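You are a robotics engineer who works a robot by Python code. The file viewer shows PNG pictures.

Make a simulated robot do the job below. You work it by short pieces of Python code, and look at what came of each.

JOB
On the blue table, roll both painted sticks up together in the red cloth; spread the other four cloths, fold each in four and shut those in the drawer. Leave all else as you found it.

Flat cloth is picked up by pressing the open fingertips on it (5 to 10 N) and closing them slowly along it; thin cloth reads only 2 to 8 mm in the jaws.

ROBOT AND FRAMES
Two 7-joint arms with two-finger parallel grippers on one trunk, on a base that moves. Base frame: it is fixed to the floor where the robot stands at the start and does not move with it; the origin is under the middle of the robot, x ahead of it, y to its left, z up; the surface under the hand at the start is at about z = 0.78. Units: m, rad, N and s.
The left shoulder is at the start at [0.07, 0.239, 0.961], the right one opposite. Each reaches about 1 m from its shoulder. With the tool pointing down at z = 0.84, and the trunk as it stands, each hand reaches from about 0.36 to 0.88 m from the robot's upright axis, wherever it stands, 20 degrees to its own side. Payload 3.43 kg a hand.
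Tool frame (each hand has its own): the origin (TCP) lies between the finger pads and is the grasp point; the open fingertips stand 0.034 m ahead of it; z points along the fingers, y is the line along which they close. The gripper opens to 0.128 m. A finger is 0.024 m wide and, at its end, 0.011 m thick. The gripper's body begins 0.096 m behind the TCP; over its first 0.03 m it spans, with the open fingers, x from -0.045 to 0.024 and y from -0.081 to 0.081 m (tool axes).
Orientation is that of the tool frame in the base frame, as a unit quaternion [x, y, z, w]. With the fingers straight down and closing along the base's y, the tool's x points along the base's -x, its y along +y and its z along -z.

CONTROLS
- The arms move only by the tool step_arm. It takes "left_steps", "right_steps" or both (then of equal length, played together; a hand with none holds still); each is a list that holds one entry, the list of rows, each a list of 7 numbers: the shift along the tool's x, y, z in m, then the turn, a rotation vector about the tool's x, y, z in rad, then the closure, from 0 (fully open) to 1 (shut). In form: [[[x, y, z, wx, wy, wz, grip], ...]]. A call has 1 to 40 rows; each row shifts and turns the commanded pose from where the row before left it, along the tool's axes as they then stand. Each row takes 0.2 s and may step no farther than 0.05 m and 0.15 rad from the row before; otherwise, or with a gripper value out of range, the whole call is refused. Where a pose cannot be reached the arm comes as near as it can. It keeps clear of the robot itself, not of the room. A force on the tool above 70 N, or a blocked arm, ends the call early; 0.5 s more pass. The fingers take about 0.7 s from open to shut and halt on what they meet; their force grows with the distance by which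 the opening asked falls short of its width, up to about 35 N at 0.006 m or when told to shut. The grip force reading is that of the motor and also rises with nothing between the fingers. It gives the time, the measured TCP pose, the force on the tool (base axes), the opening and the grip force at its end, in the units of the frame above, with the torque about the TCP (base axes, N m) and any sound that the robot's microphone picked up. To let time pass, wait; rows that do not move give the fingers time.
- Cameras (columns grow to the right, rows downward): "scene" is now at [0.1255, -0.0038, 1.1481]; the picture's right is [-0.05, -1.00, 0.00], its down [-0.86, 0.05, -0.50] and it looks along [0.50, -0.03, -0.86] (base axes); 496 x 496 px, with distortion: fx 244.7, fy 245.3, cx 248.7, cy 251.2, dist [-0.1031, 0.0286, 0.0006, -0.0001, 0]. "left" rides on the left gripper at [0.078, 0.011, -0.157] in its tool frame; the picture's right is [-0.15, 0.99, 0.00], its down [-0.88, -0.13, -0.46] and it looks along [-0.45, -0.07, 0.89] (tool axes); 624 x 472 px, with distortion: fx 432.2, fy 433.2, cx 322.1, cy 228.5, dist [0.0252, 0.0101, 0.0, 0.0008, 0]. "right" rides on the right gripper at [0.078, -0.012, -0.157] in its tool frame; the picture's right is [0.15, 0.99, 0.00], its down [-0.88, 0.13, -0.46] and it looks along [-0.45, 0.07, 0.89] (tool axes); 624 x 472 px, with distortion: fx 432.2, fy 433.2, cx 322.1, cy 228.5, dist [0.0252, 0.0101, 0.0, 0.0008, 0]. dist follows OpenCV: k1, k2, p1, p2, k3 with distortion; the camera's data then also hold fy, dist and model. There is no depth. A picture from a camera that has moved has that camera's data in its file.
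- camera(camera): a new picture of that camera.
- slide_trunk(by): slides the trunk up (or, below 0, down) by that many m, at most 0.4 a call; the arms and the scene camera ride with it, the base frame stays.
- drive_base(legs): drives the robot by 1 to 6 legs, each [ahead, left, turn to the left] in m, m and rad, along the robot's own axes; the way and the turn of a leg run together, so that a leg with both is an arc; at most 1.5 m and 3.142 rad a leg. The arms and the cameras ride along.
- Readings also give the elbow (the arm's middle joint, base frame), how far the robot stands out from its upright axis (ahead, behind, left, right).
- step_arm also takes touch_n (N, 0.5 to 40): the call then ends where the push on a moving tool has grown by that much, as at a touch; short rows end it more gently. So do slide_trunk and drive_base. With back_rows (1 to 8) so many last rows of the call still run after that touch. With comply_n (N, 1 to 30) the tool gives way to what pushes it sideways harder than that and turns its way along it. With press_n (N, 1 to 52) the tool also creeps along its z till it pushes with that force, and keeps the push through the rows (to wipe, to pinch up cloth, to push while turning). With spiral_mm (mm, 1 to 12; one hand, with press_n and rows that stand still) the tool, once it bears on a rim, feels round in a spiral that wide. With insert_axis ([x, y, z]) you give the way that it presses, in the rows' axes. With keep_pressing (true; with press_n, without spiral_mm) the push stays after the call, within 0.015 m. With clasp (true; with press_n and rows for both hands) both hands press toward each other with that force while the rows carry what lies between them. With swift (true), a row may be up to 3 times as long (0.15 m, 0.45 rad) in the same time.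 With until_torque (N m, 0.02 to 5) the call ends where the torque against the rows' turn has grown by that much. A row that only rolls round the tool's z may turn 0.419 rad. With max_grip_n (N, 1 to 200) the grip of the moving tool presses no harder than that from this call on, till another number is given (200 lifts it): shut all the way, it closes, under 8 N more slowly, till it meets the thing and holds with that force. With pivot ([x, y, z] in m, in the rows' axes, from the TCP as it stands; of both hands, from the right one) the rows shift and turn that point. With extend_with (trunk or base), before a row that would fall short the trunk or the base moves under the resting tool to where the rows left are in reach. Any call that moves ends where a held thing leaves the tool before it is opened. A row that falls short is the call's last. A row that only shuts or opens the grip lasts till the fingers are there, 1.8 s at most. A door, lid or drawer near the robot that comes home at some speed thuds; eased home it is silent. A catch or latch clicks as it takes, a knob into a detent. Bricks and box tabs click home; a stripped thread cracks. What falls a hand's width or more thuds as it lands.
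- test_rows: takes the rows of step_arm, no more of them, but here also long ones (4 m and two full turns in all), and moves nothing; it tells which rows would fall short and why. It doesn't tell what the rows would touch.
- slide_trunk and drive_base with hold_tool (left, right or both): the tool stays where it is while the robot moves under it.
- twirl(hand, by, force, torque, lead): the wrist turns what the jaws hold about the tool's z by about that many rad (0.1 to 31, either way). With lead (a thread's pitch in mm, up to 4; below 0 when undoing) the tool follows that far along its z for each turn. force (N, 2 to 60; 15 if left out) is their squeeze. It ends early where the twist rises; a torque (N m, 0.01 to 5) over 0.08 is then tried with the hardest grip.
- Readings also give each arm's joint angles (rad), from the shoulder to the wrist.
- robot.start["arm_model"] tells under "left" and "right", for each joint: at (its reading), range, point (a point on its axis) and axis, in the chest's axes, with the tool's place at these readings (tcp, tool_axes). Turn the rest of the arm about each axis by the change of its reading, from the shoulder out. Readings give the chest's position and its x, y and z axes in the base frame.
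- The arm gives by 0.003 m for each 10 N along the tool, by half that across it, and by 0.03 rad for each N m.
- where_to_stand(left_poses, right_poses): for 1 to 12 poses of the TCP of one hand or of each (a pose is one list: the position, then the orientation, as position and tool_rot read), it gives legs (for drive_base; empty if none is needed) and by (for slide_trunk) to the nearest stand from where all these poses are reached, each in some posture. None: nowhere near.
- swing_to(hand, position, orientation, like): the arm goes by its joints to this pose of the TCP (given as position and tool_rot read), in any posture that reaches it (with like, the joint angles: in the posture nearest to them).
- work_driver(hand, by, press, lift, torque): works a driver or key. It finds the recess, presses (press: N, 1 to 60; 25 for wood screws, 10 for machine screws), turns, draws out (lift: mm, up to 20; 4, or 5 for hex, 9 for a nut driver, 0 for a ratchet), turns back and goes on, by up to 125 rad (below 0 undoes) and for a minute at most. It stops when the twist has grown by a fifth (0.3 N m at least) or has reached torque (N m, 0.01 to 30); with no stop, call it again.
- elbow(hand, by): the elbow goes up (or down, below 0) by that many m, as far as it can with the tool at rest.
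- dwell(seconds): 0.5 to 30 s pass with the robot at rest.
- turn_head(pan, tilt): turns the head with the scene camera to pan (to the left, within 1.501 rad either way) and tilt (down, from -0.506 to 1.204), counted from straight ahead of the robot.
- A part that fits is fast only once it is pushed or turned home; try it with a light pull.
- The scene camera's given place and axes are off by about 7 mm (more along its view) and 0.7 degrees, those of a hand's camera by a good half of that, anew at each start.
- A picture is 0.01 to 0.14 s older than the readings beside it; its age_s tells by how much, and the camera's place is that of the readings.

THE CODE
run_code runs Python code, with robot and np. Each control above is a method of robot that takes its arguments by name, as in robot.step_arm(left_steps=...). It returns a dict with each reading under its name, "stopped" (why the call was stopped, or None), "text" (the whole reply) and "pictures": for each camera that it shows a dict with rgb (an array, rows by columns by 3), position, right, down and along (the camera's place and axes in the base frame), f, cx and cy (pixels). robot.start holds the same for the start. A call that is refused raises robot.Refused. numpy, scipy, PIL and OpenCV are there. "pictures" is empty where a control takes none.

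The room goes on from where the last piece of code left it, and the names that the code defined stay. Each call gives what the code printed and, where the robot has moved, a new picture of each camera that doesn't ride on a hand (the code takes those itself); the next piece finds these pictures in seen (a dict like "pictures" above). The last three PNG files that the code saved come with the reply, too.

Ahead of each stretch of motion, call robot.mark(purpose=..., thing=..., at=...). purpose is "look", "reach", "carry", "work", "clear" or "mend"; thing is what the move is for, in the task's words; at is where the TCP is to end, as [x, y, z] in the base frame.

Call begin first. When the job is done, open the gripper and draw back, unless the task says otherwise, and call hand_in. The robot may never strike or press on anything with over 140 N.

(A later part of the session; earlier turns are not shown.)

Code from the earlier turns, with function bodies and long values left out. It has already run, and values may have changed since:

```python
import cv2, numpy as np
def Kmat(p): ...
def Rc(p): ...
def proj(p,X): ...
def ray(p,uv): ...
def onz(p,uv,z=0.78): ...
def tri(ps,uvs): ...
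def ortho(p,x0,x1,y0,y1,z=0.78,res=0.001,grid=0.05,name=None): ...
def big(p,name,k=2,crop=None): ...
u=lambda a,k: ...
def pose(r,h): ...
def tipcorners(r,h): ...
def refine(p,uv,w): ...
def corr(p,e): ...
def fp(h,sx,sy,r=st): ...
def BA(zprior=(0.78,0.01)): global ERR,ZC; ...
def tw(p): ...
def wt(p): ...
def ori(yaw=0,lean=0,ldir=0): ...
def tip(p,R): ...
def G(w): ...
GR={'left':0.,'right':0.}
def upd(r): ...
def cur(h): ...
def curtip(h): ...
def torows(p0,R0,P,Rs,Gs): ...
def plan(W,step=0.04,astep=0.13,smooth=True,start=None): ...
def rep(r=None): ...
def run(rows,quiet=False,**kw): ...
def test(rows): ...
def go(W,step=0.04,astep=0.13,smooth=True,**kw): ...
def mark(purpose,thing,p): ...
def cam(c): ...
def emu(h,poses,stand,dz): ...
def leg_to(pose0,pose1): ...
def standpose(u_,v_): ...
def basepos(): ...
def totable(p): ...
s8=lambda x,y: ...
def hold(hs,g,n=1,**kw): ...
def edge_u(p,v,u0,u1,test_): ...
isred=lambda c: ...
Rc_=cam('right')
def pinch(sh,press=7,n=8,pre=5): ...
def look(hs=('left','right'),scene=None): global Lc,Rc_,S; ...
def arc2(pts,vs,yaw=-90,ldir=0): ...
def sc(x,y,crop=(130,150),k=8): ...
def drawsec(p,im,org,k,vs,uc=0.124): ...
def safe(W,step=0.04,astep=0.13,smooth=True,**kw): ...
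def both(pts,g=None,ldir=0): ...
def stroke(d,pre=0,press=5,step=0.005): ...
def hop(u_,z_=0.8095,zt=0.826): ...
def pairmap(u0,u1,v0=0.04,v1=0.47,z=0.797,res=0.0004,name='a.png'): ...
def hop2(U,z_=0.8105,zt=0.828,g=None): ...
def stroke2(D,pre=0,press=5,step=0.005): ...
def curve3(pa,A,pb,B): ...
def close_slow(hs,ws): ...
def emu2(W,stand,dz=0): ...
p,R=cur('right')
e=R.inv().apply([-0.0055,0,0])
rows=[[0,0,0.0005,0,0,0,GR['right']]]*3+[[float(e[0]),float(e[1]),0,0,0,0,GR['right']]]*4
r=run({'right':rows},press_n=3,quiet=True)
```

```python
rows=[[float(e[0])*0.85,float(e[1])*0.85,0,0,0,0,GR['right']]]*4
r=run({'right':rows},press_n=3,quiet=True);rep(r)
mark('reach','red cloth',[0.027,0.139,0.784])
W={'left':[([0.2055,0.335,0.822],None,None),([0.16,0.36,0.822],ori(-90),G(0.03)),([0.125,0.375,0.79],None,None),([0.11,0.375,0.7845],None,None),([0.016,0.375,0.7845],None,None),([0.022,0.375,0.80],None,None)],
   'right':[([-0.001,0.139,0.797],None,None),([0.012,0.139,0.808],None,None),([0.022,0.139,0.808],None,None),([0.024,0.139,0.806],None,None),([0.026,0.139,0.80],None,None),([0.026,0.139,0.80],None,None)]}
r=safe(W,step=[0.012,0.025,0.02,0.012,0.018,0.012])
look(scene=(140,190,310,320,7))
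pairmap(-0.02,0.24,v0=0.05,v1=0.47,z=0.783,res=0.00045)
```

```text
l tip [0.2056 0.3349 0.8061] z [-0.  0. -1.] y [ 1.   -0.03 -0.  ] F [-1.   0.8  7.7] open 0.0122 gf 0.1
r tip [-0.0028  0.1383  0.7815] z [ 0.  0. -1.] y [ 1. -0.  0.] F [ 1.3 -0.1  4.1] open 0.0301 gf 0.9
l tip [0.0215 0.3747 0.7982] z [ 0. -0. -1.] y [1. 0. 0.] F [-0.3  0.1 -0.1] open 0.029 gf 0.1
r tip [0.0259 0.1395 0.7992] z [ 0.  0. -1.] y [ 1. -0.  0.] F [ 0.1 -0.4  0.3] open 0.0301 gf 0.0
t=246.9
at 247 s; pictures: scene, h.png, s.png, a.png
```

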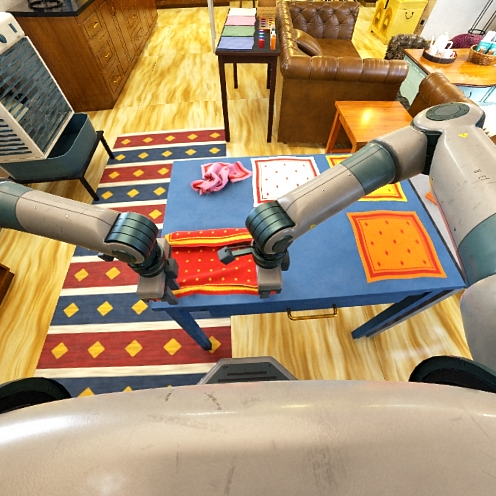

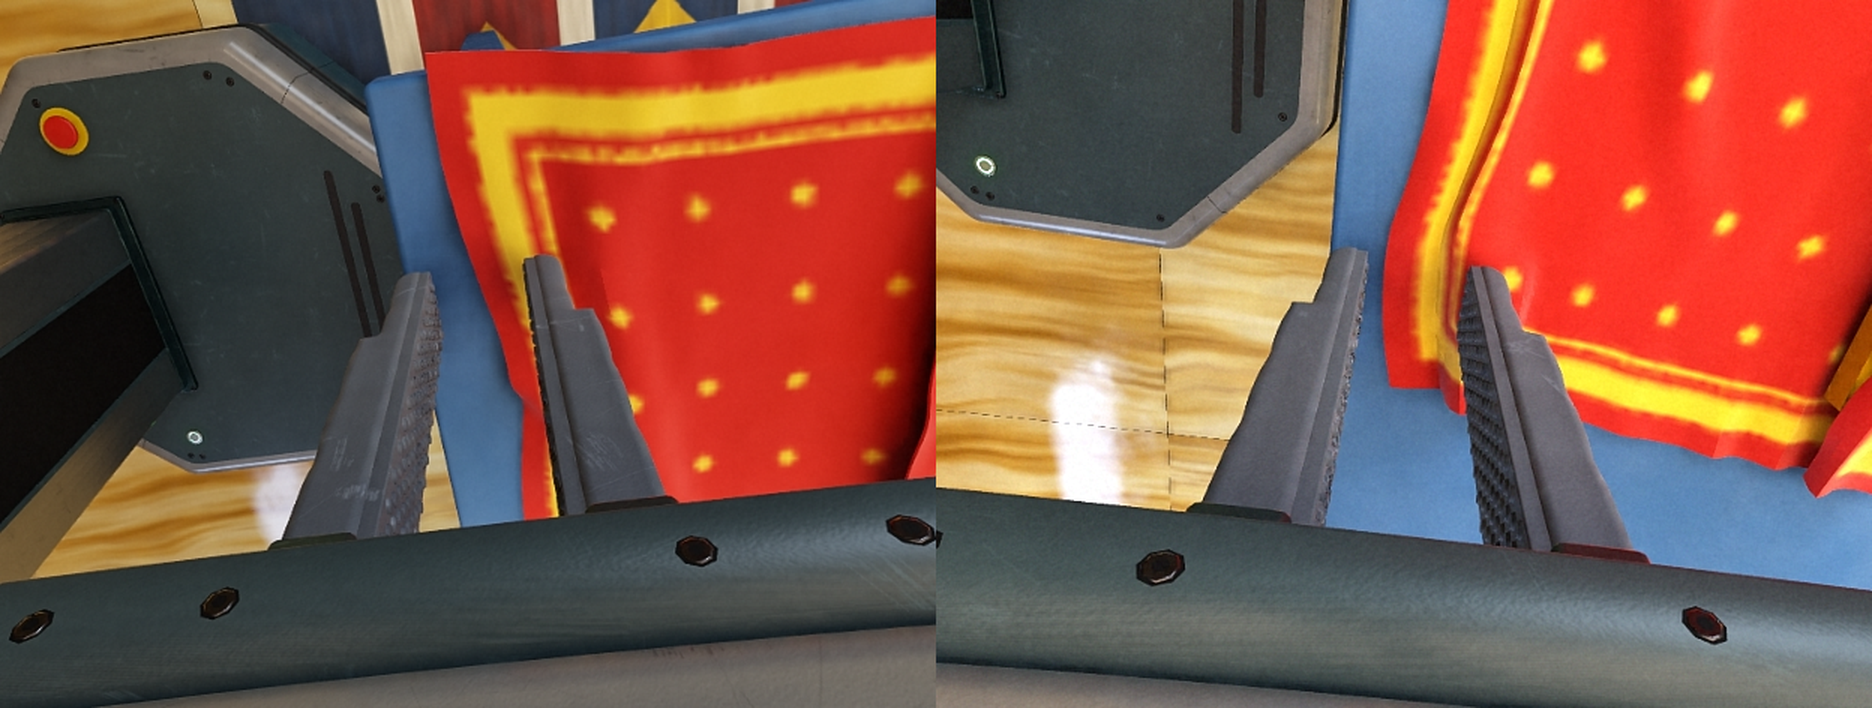

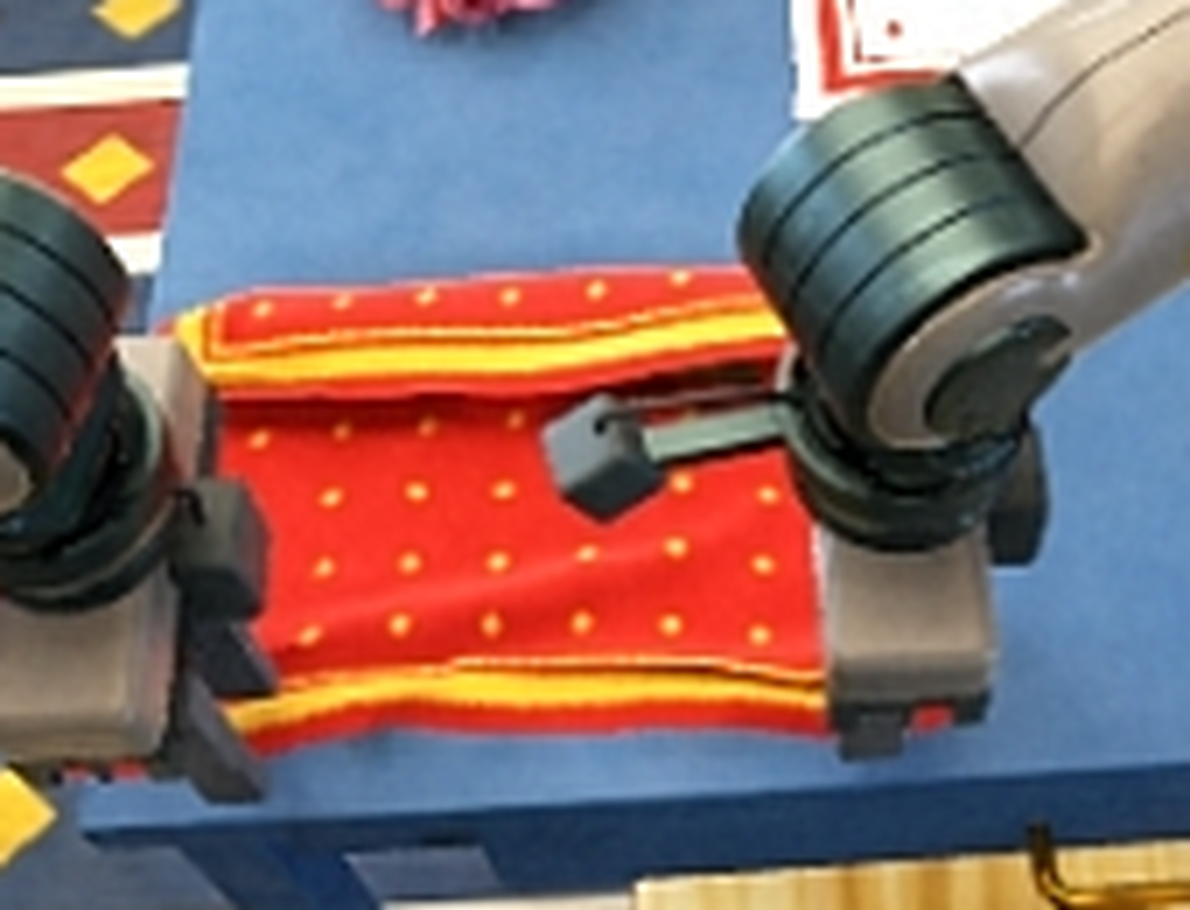

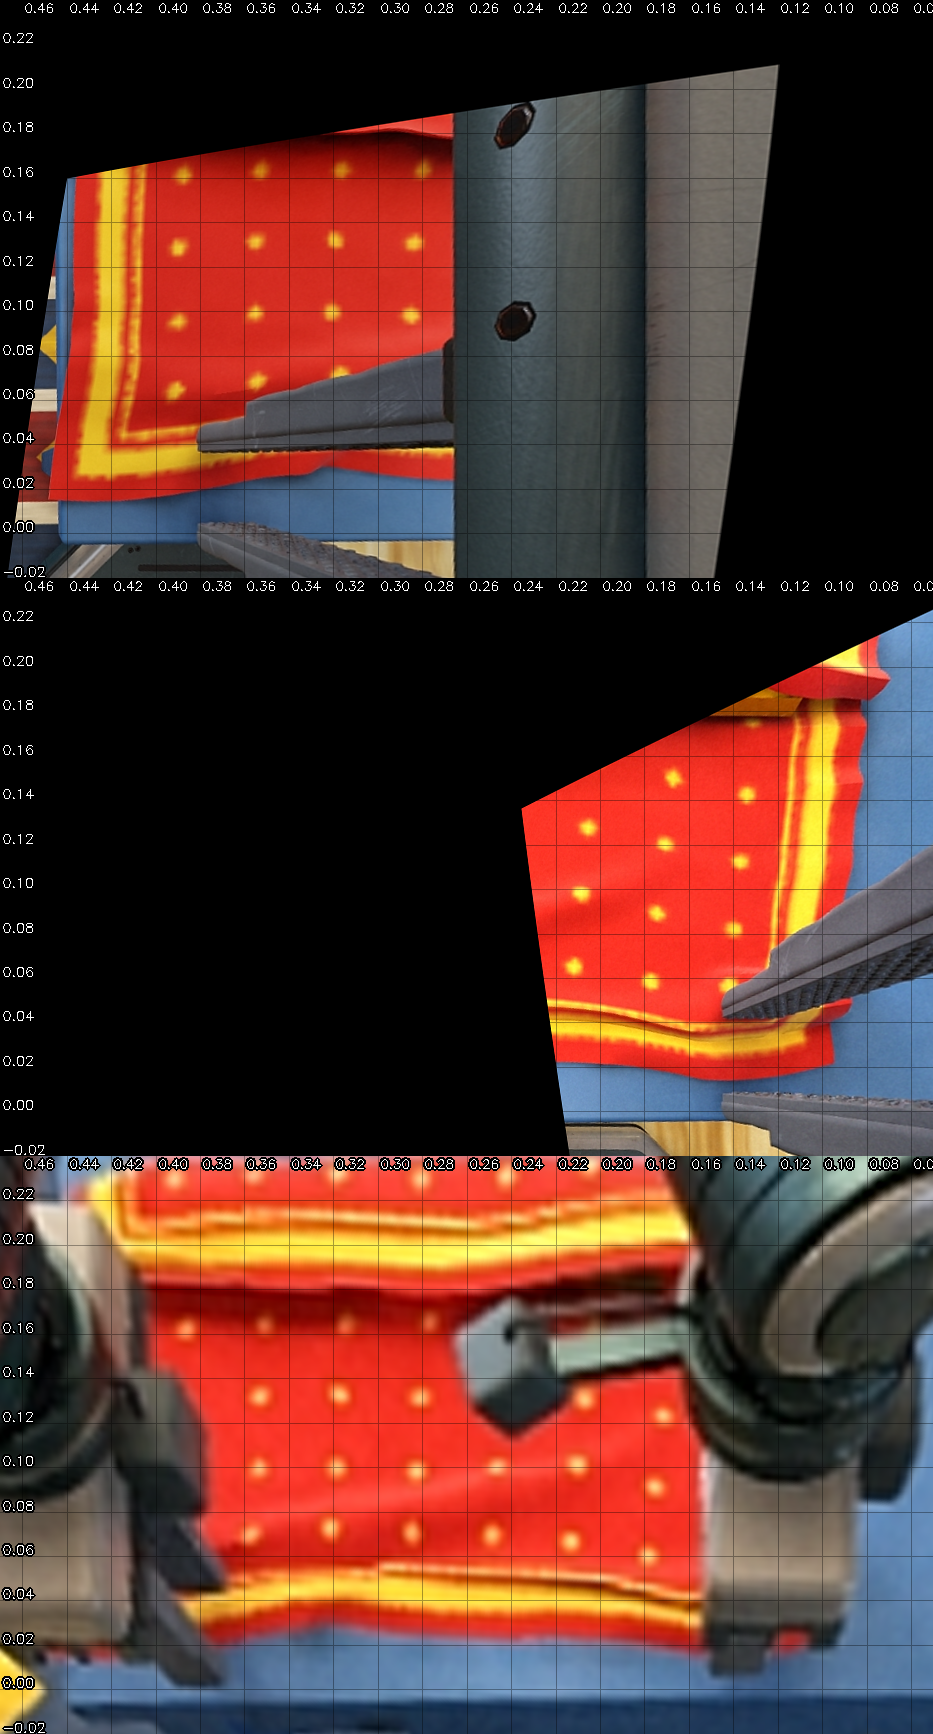

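```python
r=safe({'left':[([0.032,0.375,0.793],ori(-90),None),([0.0325,0.375,0.784],ori(-90),None)],'right':[([0.027,0.139,0.793],ori(-90),None),([0.027,0.139,0.784],ori(-90),None)]},step=0.009)
mark('work','red cloth',[0.042,0.139,0.782])
r=pinch({'left':[0.0145,0,0],'right':[0.015,0,0]},pre=4)
look(scene=(140,190,310,320,7))
```

```text
l tip [0.0318 0.3746 0.7835] z [-0.01  0.   -1.  ] y [ 1.   -0.   -0.01] F [0.1 0.1 1. ] open 0.029 gf 0.0
r tip [0.0267 0.1389 0.7839] z [-0.  0. -1.] y [ 1. -0. -0.] F [0.5 0.1 0.2] open 0.0301 gf 0.1
t=248.6
  t=251.7 left joints allow a turn about the tool's z of: [3.316, -3.142] | right joints allow a turn about the tool's z of: [2.967, -3.665]
l tip [0.0461 0.3745 0.7815] z [-0. -0. -1.] y [ 1.   -0.01 -0.  ] F [-1.9  0.   5.5] open 0.0062 gf 11.1
r tip [0.0409 0.1394 0.7815] z [-0.  0. -1.] y [ 1.  0. -0.] F [-1.5  0.6  6.3] open 0.0023 gf 20.3
at 252 s; pictures: scene, h.png, s.png
```

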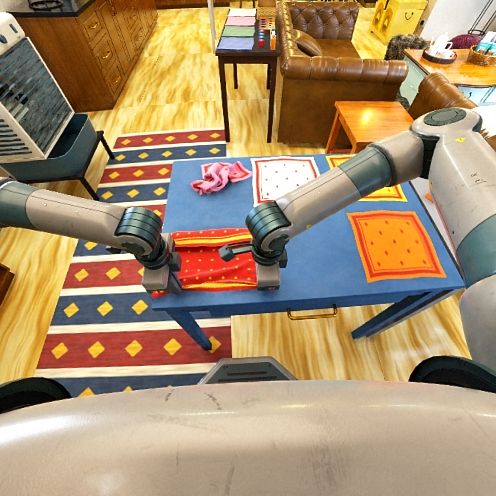

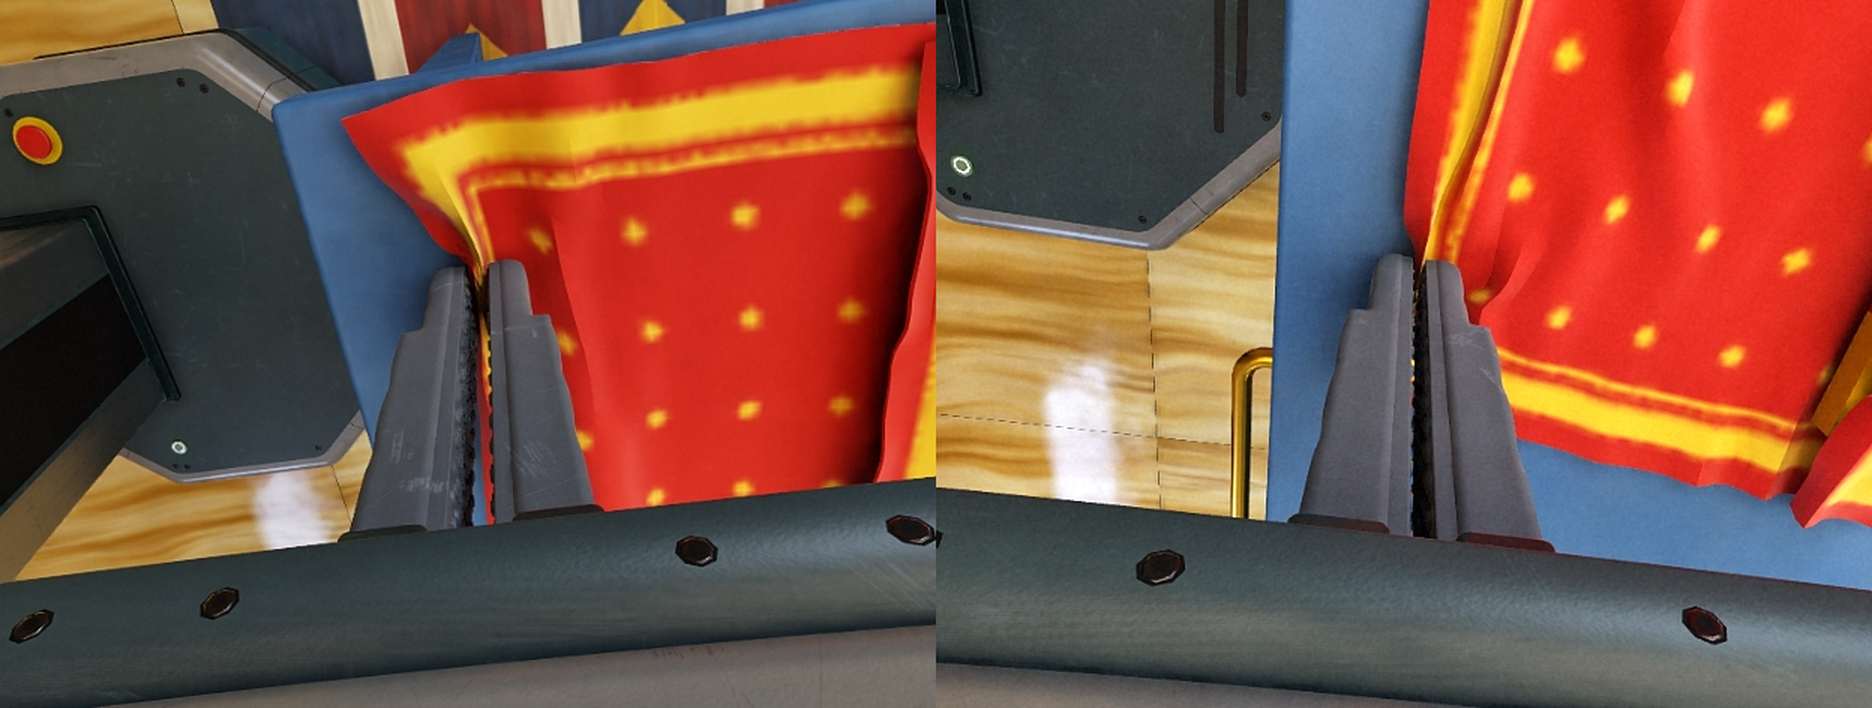

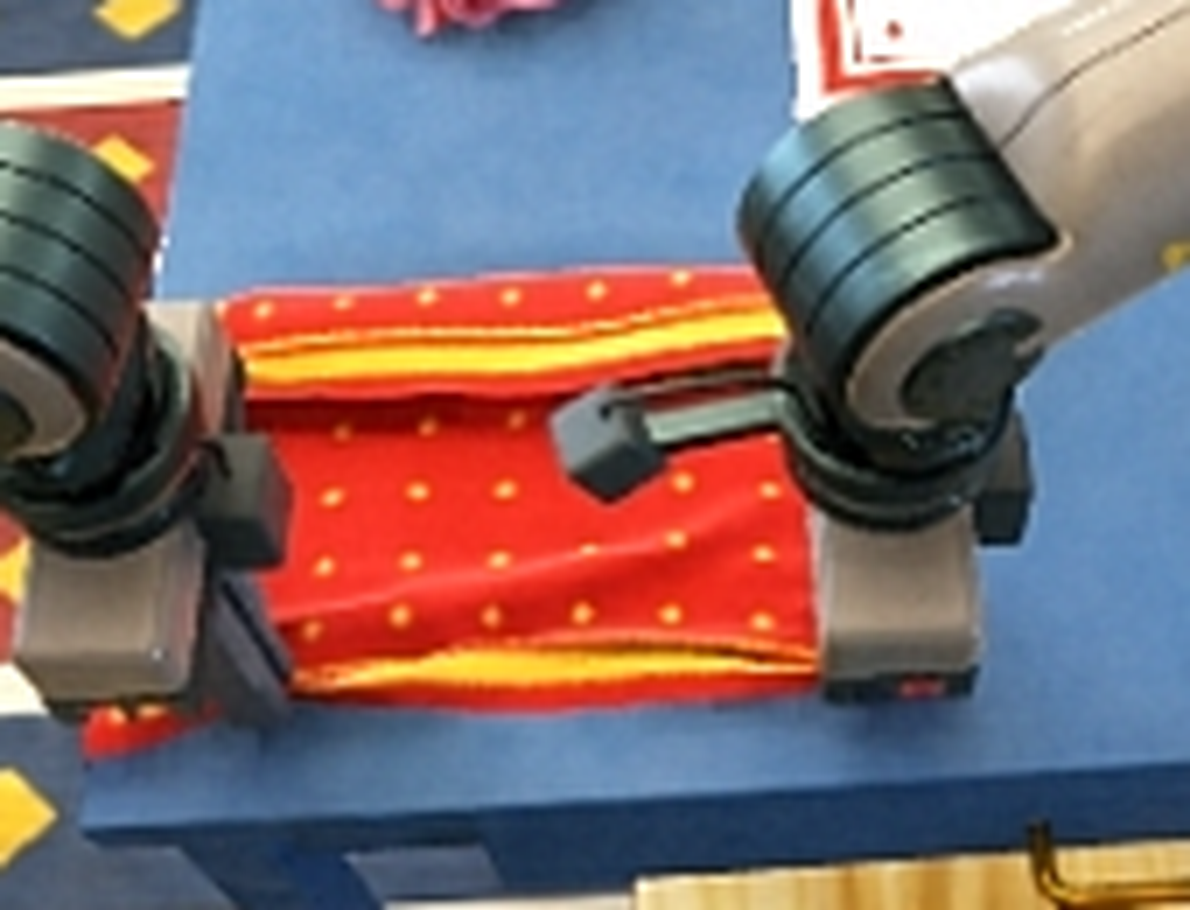

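```python
VS={'left':0.375,'right':0.138};L0={'left':0.144,'right':0.155};c=0.200
def invo(h,th,slack):
    t=np.radians(th);r_=0.013+0.003*min(1,th/90)
    T=np.array([c-0.012-r_*np.sin(t),0.7945-r_*np.cos(t)]);L=L0[h]-0.0148*t-slack
    return T+L*np.array([-np.cos(t),np.sin(t)])
def arcW(S_): return {h:[([invo(h,th,s)[0],VS[h],invo(h,th,s)[1]],ori(-90,l_,0),None) for th,s,l_ in S_] for h in VS}
mark('work','red cloth',[0.28,0.138,0.81])
W=arcW([(10,0.004,1),(30,0.007,4),(50,0.008,7),(70,0.008,11),(90,0.008,15),(110,0.007,19),(130,0.006,24),(150,0.005,29)])
print(np.round([w[0] for w in W['left']],3))
r=safe(W,step=0.026,astep=0.11)
look(scene=(140,170,310,300,7))
```

```text
[[0.05  0.375 0.805]
 [0.069 0.375 0.847]
 [0.098 0.375 0.879]
 [0.133 0.375 0.9  ]
 [0.172 0.375 0.907]
 [0.21  0.375 0.902]
 [0.243 0.375 0.885]
 [0.267 0.375 0.858]]
l tip [0.2678 0.3762 0.855 ] z [-0.48 -0.   -0.88] y [ 0.88  0.01 -0.48] F [ 0.6 -1.3  0.8] open 0.0025 gf 34.7
r tip [0.2767 0.1386 0.8629] z [-0.48 -0.   -0.88] y [ 0.88 -0.   -0.48] F [0.3 2.7 1.6] open 0.0021 gf 34.8
t=255.3
at 257 s; pictures: scene, h.png, s.png
```

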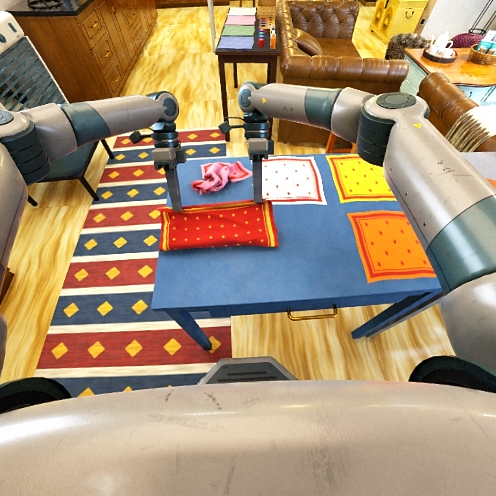

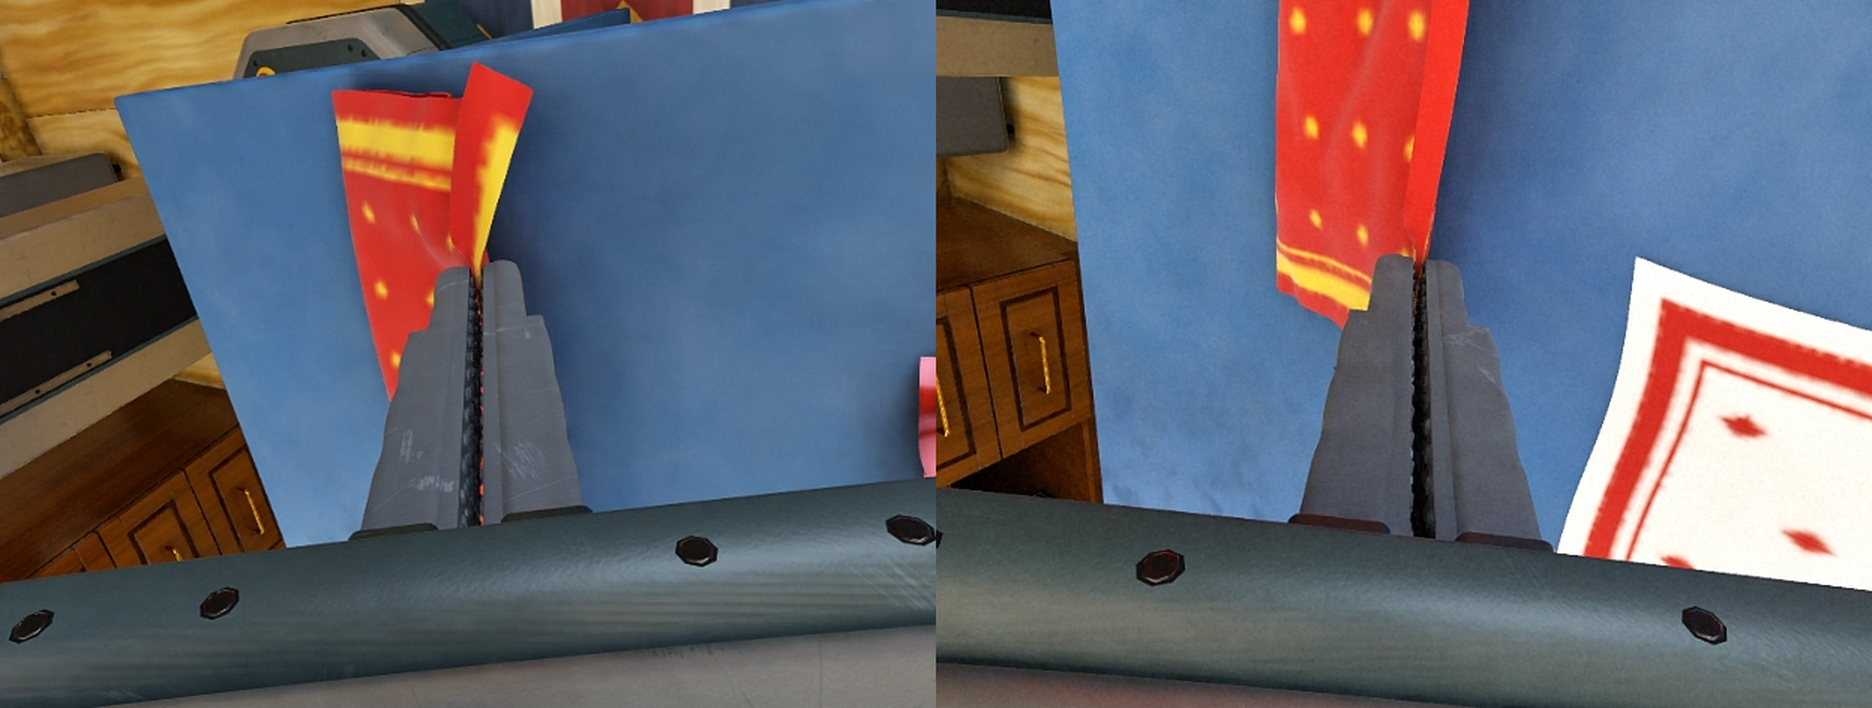

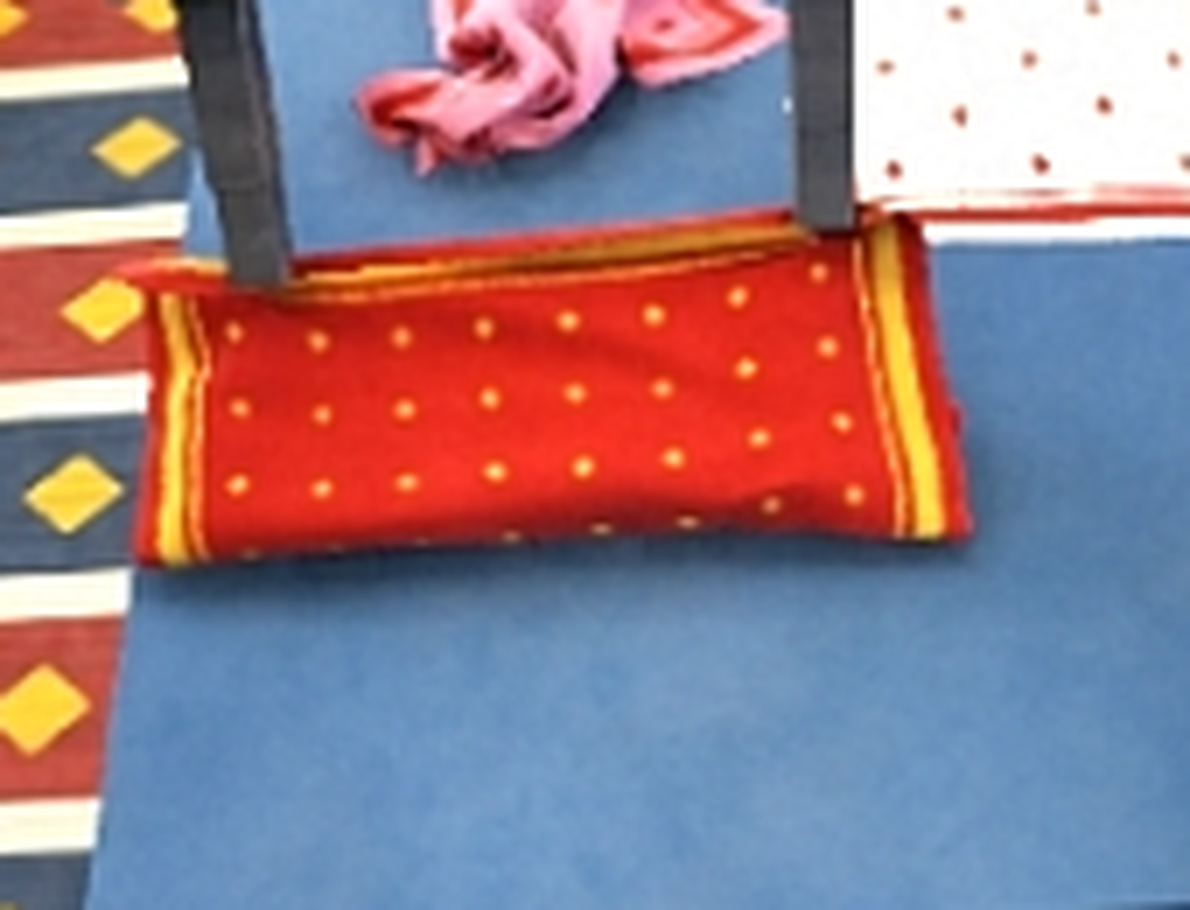

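```python
rep()
look()
pairmap(0.13,0.30,v0=0.05,v1=0.47,z=0.795,res=0.0004)
```

```text
l tip [0.2678 0.3762 0.855 ] z [-0.48 -0.   -0.88] y [ 0.88  0.01 -0.48] F [ 0.6 -1.3  0.8] open 0.0025 gf 34.7
r tip [0.2767 0.1386 0.8629] z [-0.48 -0.   -0.88] y [ 0.88 -0.   -0.48] F [0.3 2.7 1.6] open 0.0021 gf 34.8
at 261 s; pictures: h.png, a.png
```

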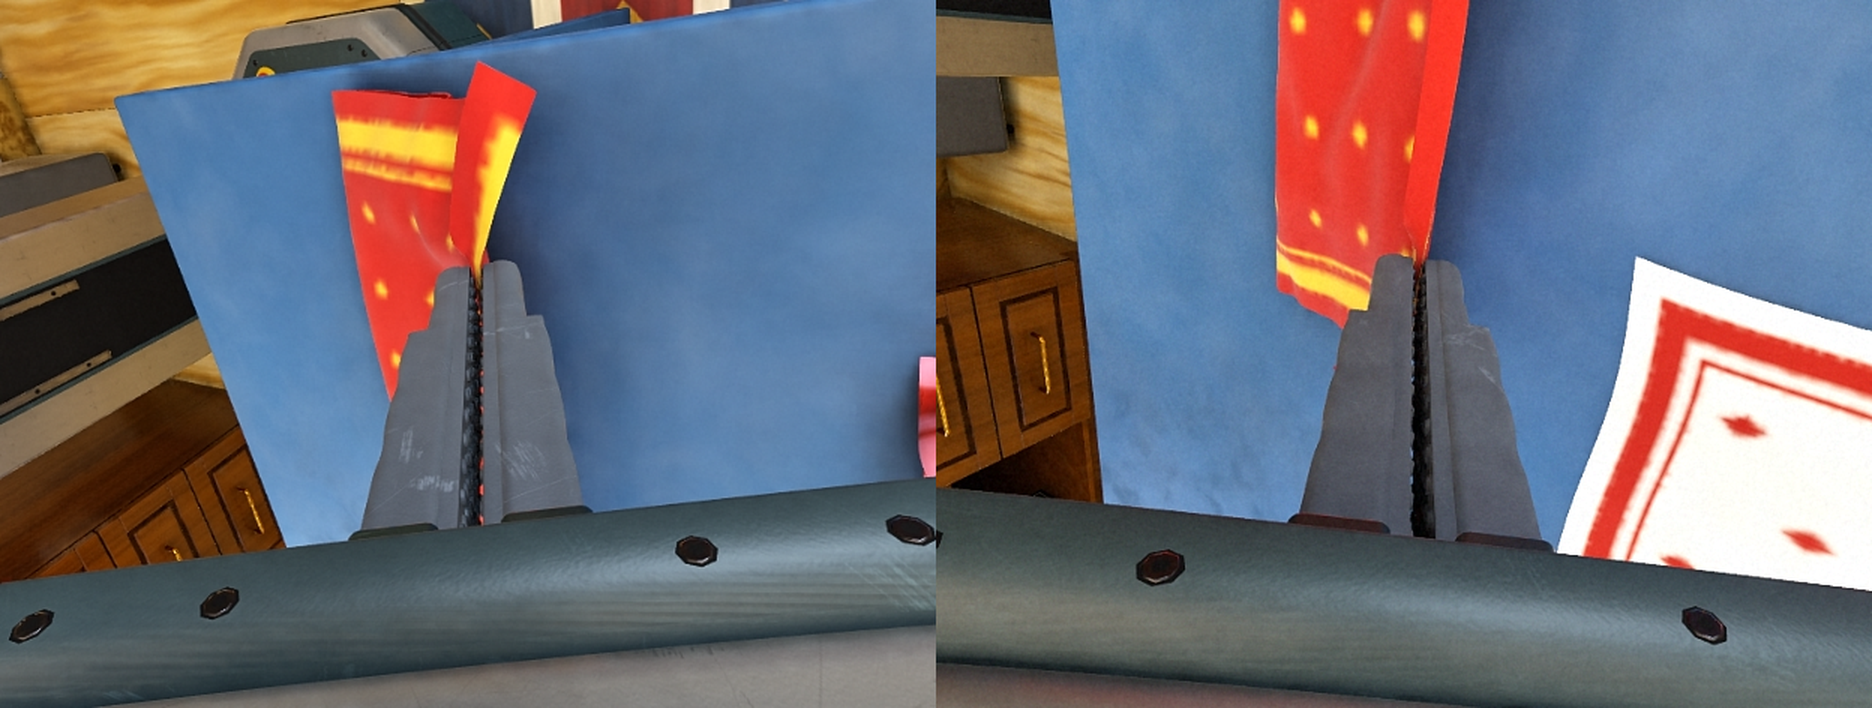

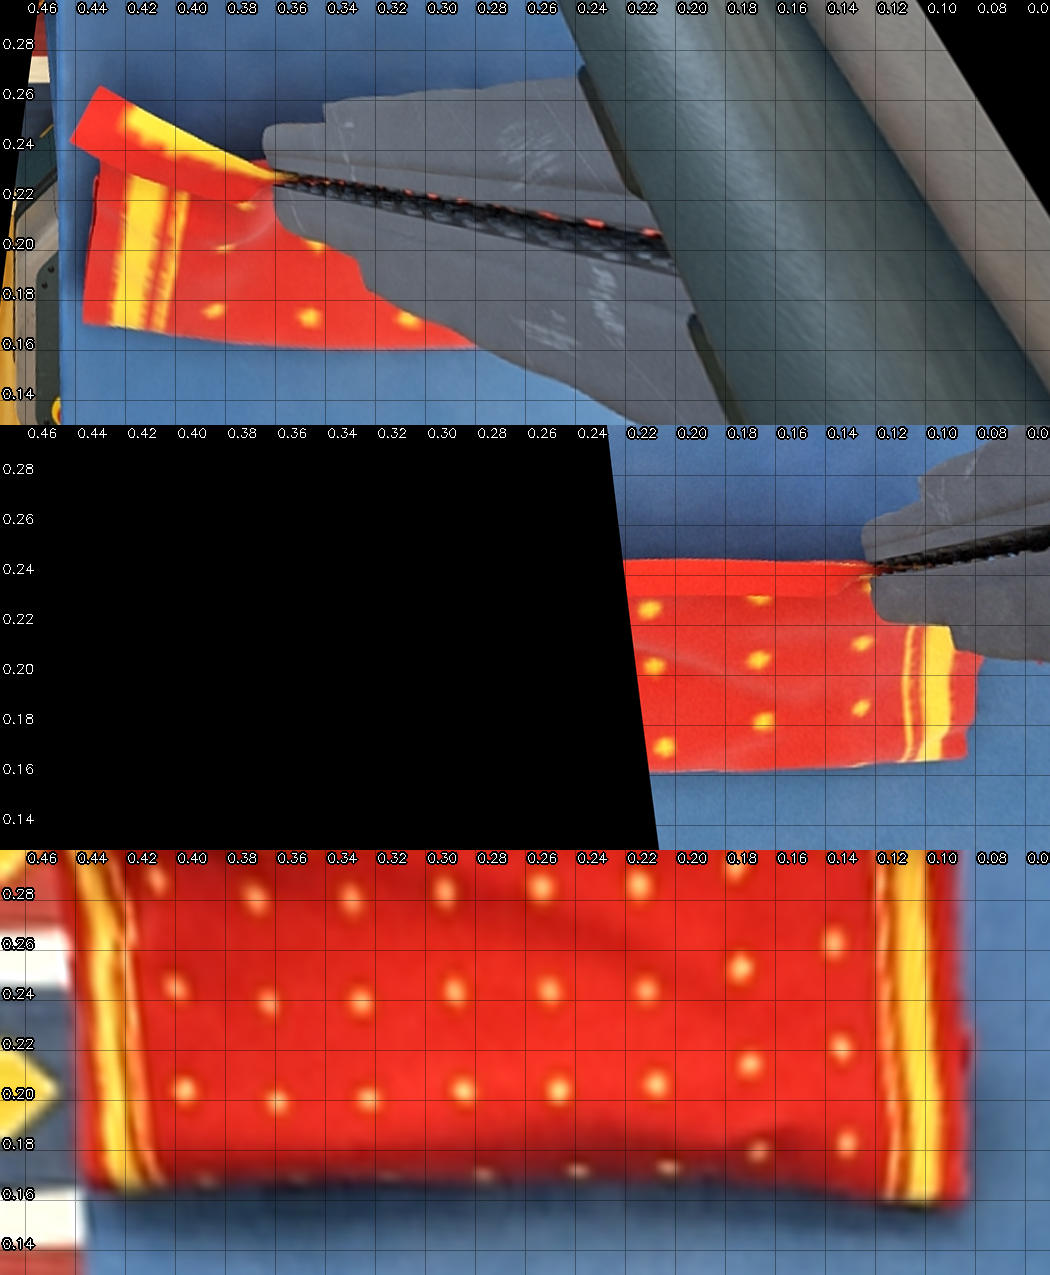

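```python
W=arcW([(168,0.003,33),(186,0.002,35)])
g=G(0.028)
for h in VS:
    e_=np.array(W[h][-1][0]);print(h,e_.round(3))
    o_=e_+0.0135*np.array([-np.cos(np.radians(35)),0,np.sin(np.radians(35))])
    W[h]+=[(o_,ori(-90,35,0),g),(o_+[0.001,0,0],ori(-90,33,0),g),([e_[0]-0.004,VS[h],0.797],ori(-90,14,0),g),([e_[0]+0.002,VS[h],0.7885],ori(-90),g),([e_[0]+0.048,VS[h],0.787],ori(-90),g),([e_[0]+0.05,VS[h],0.815],ori(-90),g)]
r=safe(W,step=[0.018,0.012,0.004,0.002,0.008,0.008,0.013,0.016],astep=0.11)
look(scene=(140,170,310,300,7))
pairmap(0.15,0.34,v0=0.05,v1=0.47,z=0.79,res=0.0004)
```

```text
left [0.283 0.375 0.801]
right [0.294 0.138 0.799]
l tip [0.3333 0.3754 0.8151] z [-0.01 -0.   -1.  ] y [ 1.   -0.   -0.01] F [-0.3  0.2  0.3] open 0.0274 gf 0.0
r tip [0.3441 0.1377 0.8146] z [-0.  0. -1.] y [ 1. -0. -0.] F [ 0.4 -0.   0.3] open 0.0274 gf 0.0
t=269.4
at 269 s; pictures: scene, h.png, s.png, a.png
```

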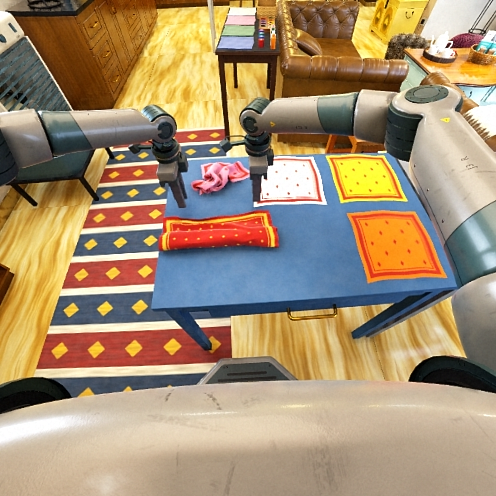

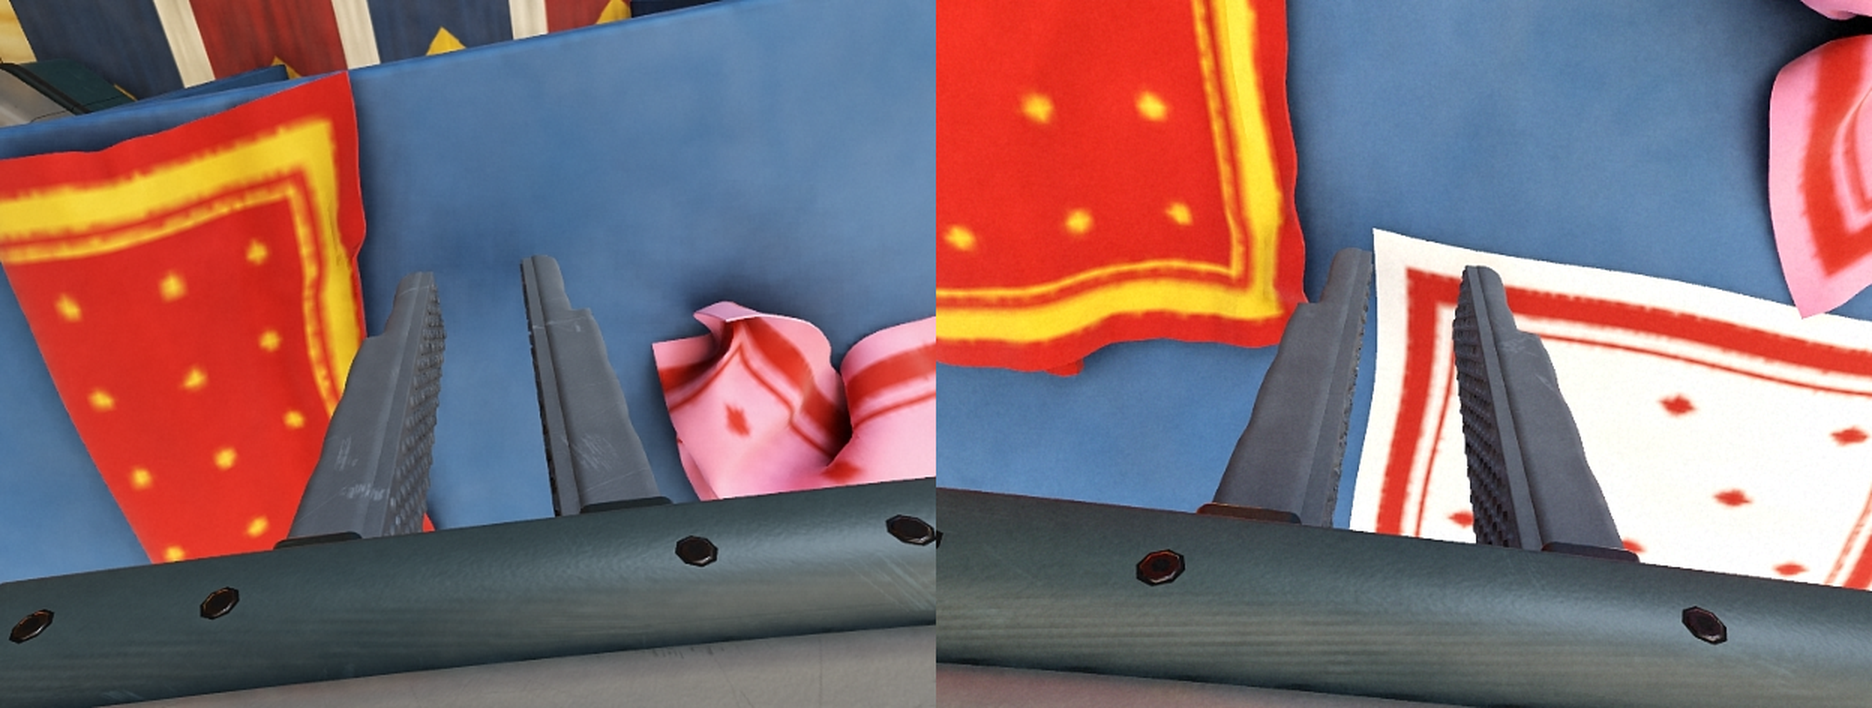

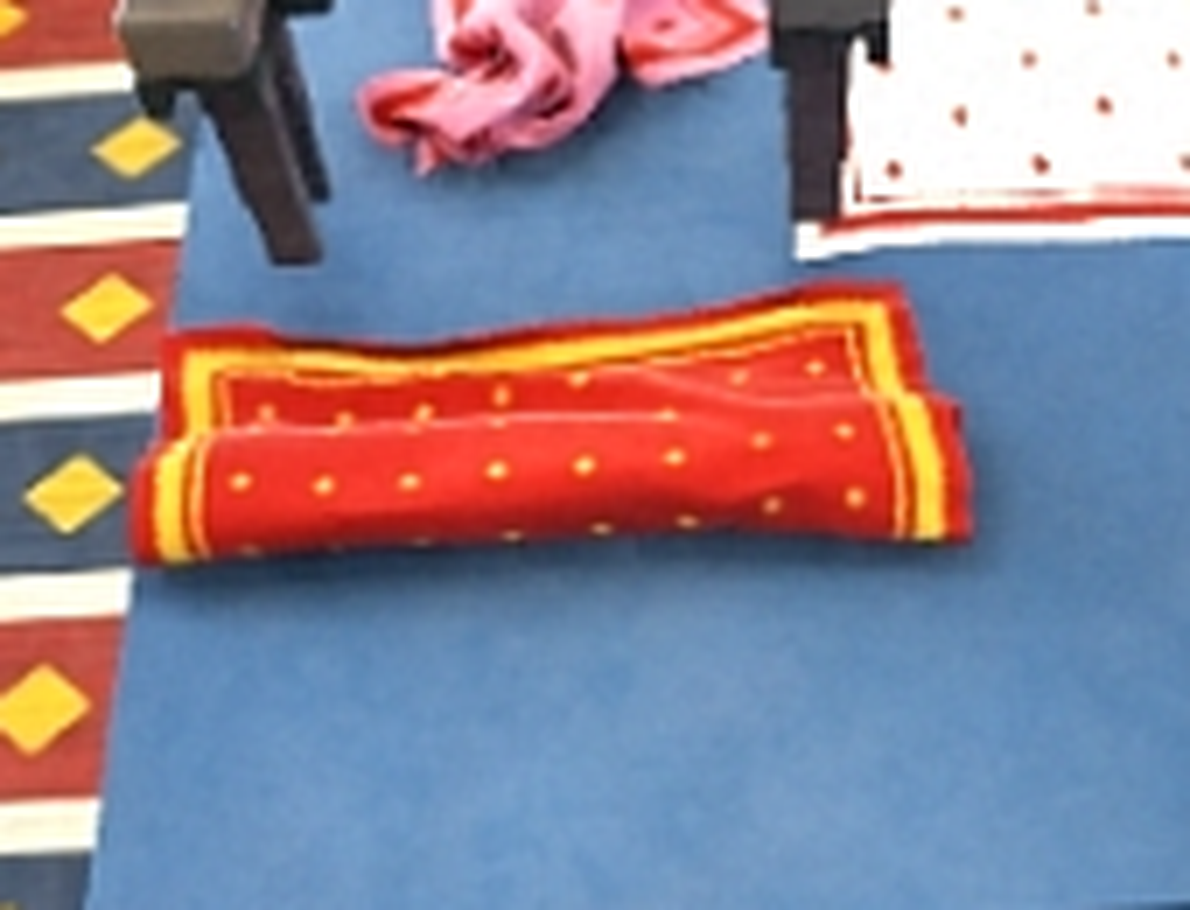

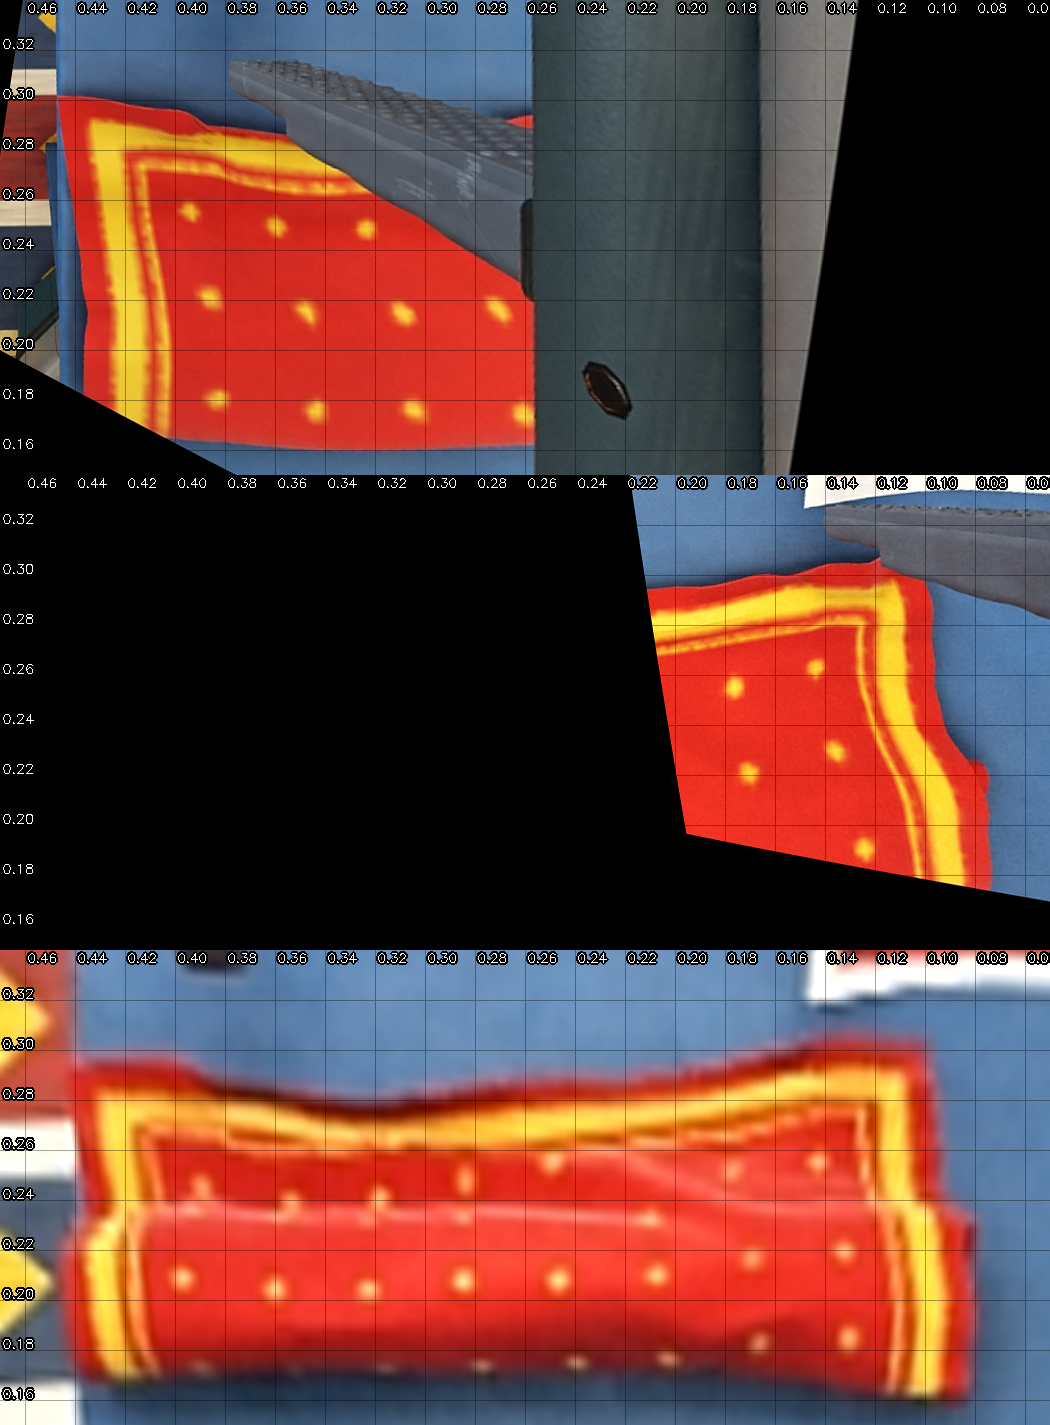

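```python
VS={'left':0.36,'right':0.152}
mark('reach','red cloth',[0.2,0.152,0.809])
W={h:[([0.30,VS[h],0.832],None,G(0.02)),([0.215,VS[h],0.828],ori(-90),G(0.012)),([0.199,VS[h],0.817],None,None),([0.199,VS[h],0.8095],None,None)] for h in VS}
r=safe(W,step=[0.025,0.028,0.012,0.006])
mark('work','red cloth',[0.163,0.152,0.808])
r=stroke(-0.036,pre=3,press=6,step=0.0045)
look(scene=(140,190,310,300,7))
pairmap(0.11,0.30,v0=0.05,v1=0.47,z=0.795,res=0.0004)
```

```text
l tip [0.1987 0.3601 0.8085] z [ 0.01  0.01 -1.  ] y [1.   0.01 0.01] F [-0.2 -0.1  0.9] open 0.0103 gf 0.0
r tip [0.1983 0.1516 0.8092] z [ 0.  0. -1.] y [1. 0. 0.] F [-0.3 -0.3  0.2] open 0.012 gf 0.0
t=271.9
l tip [0.1633 0.359  0.8068] z [ 0.  0. -1.] y [1.   0.01 0.  ] F [1.5 0.4 5.3] open 0.0133 gf 0.8
r tip [0.1642 0.1514 0.8066] z [ 0.  0. -1.] y [1. 0. 0.] F [ 1.9 -0.1  5.3] open 0.0122 gf 0.9
at 275 s; pictures: scene, h.png, s.png, a.png
```

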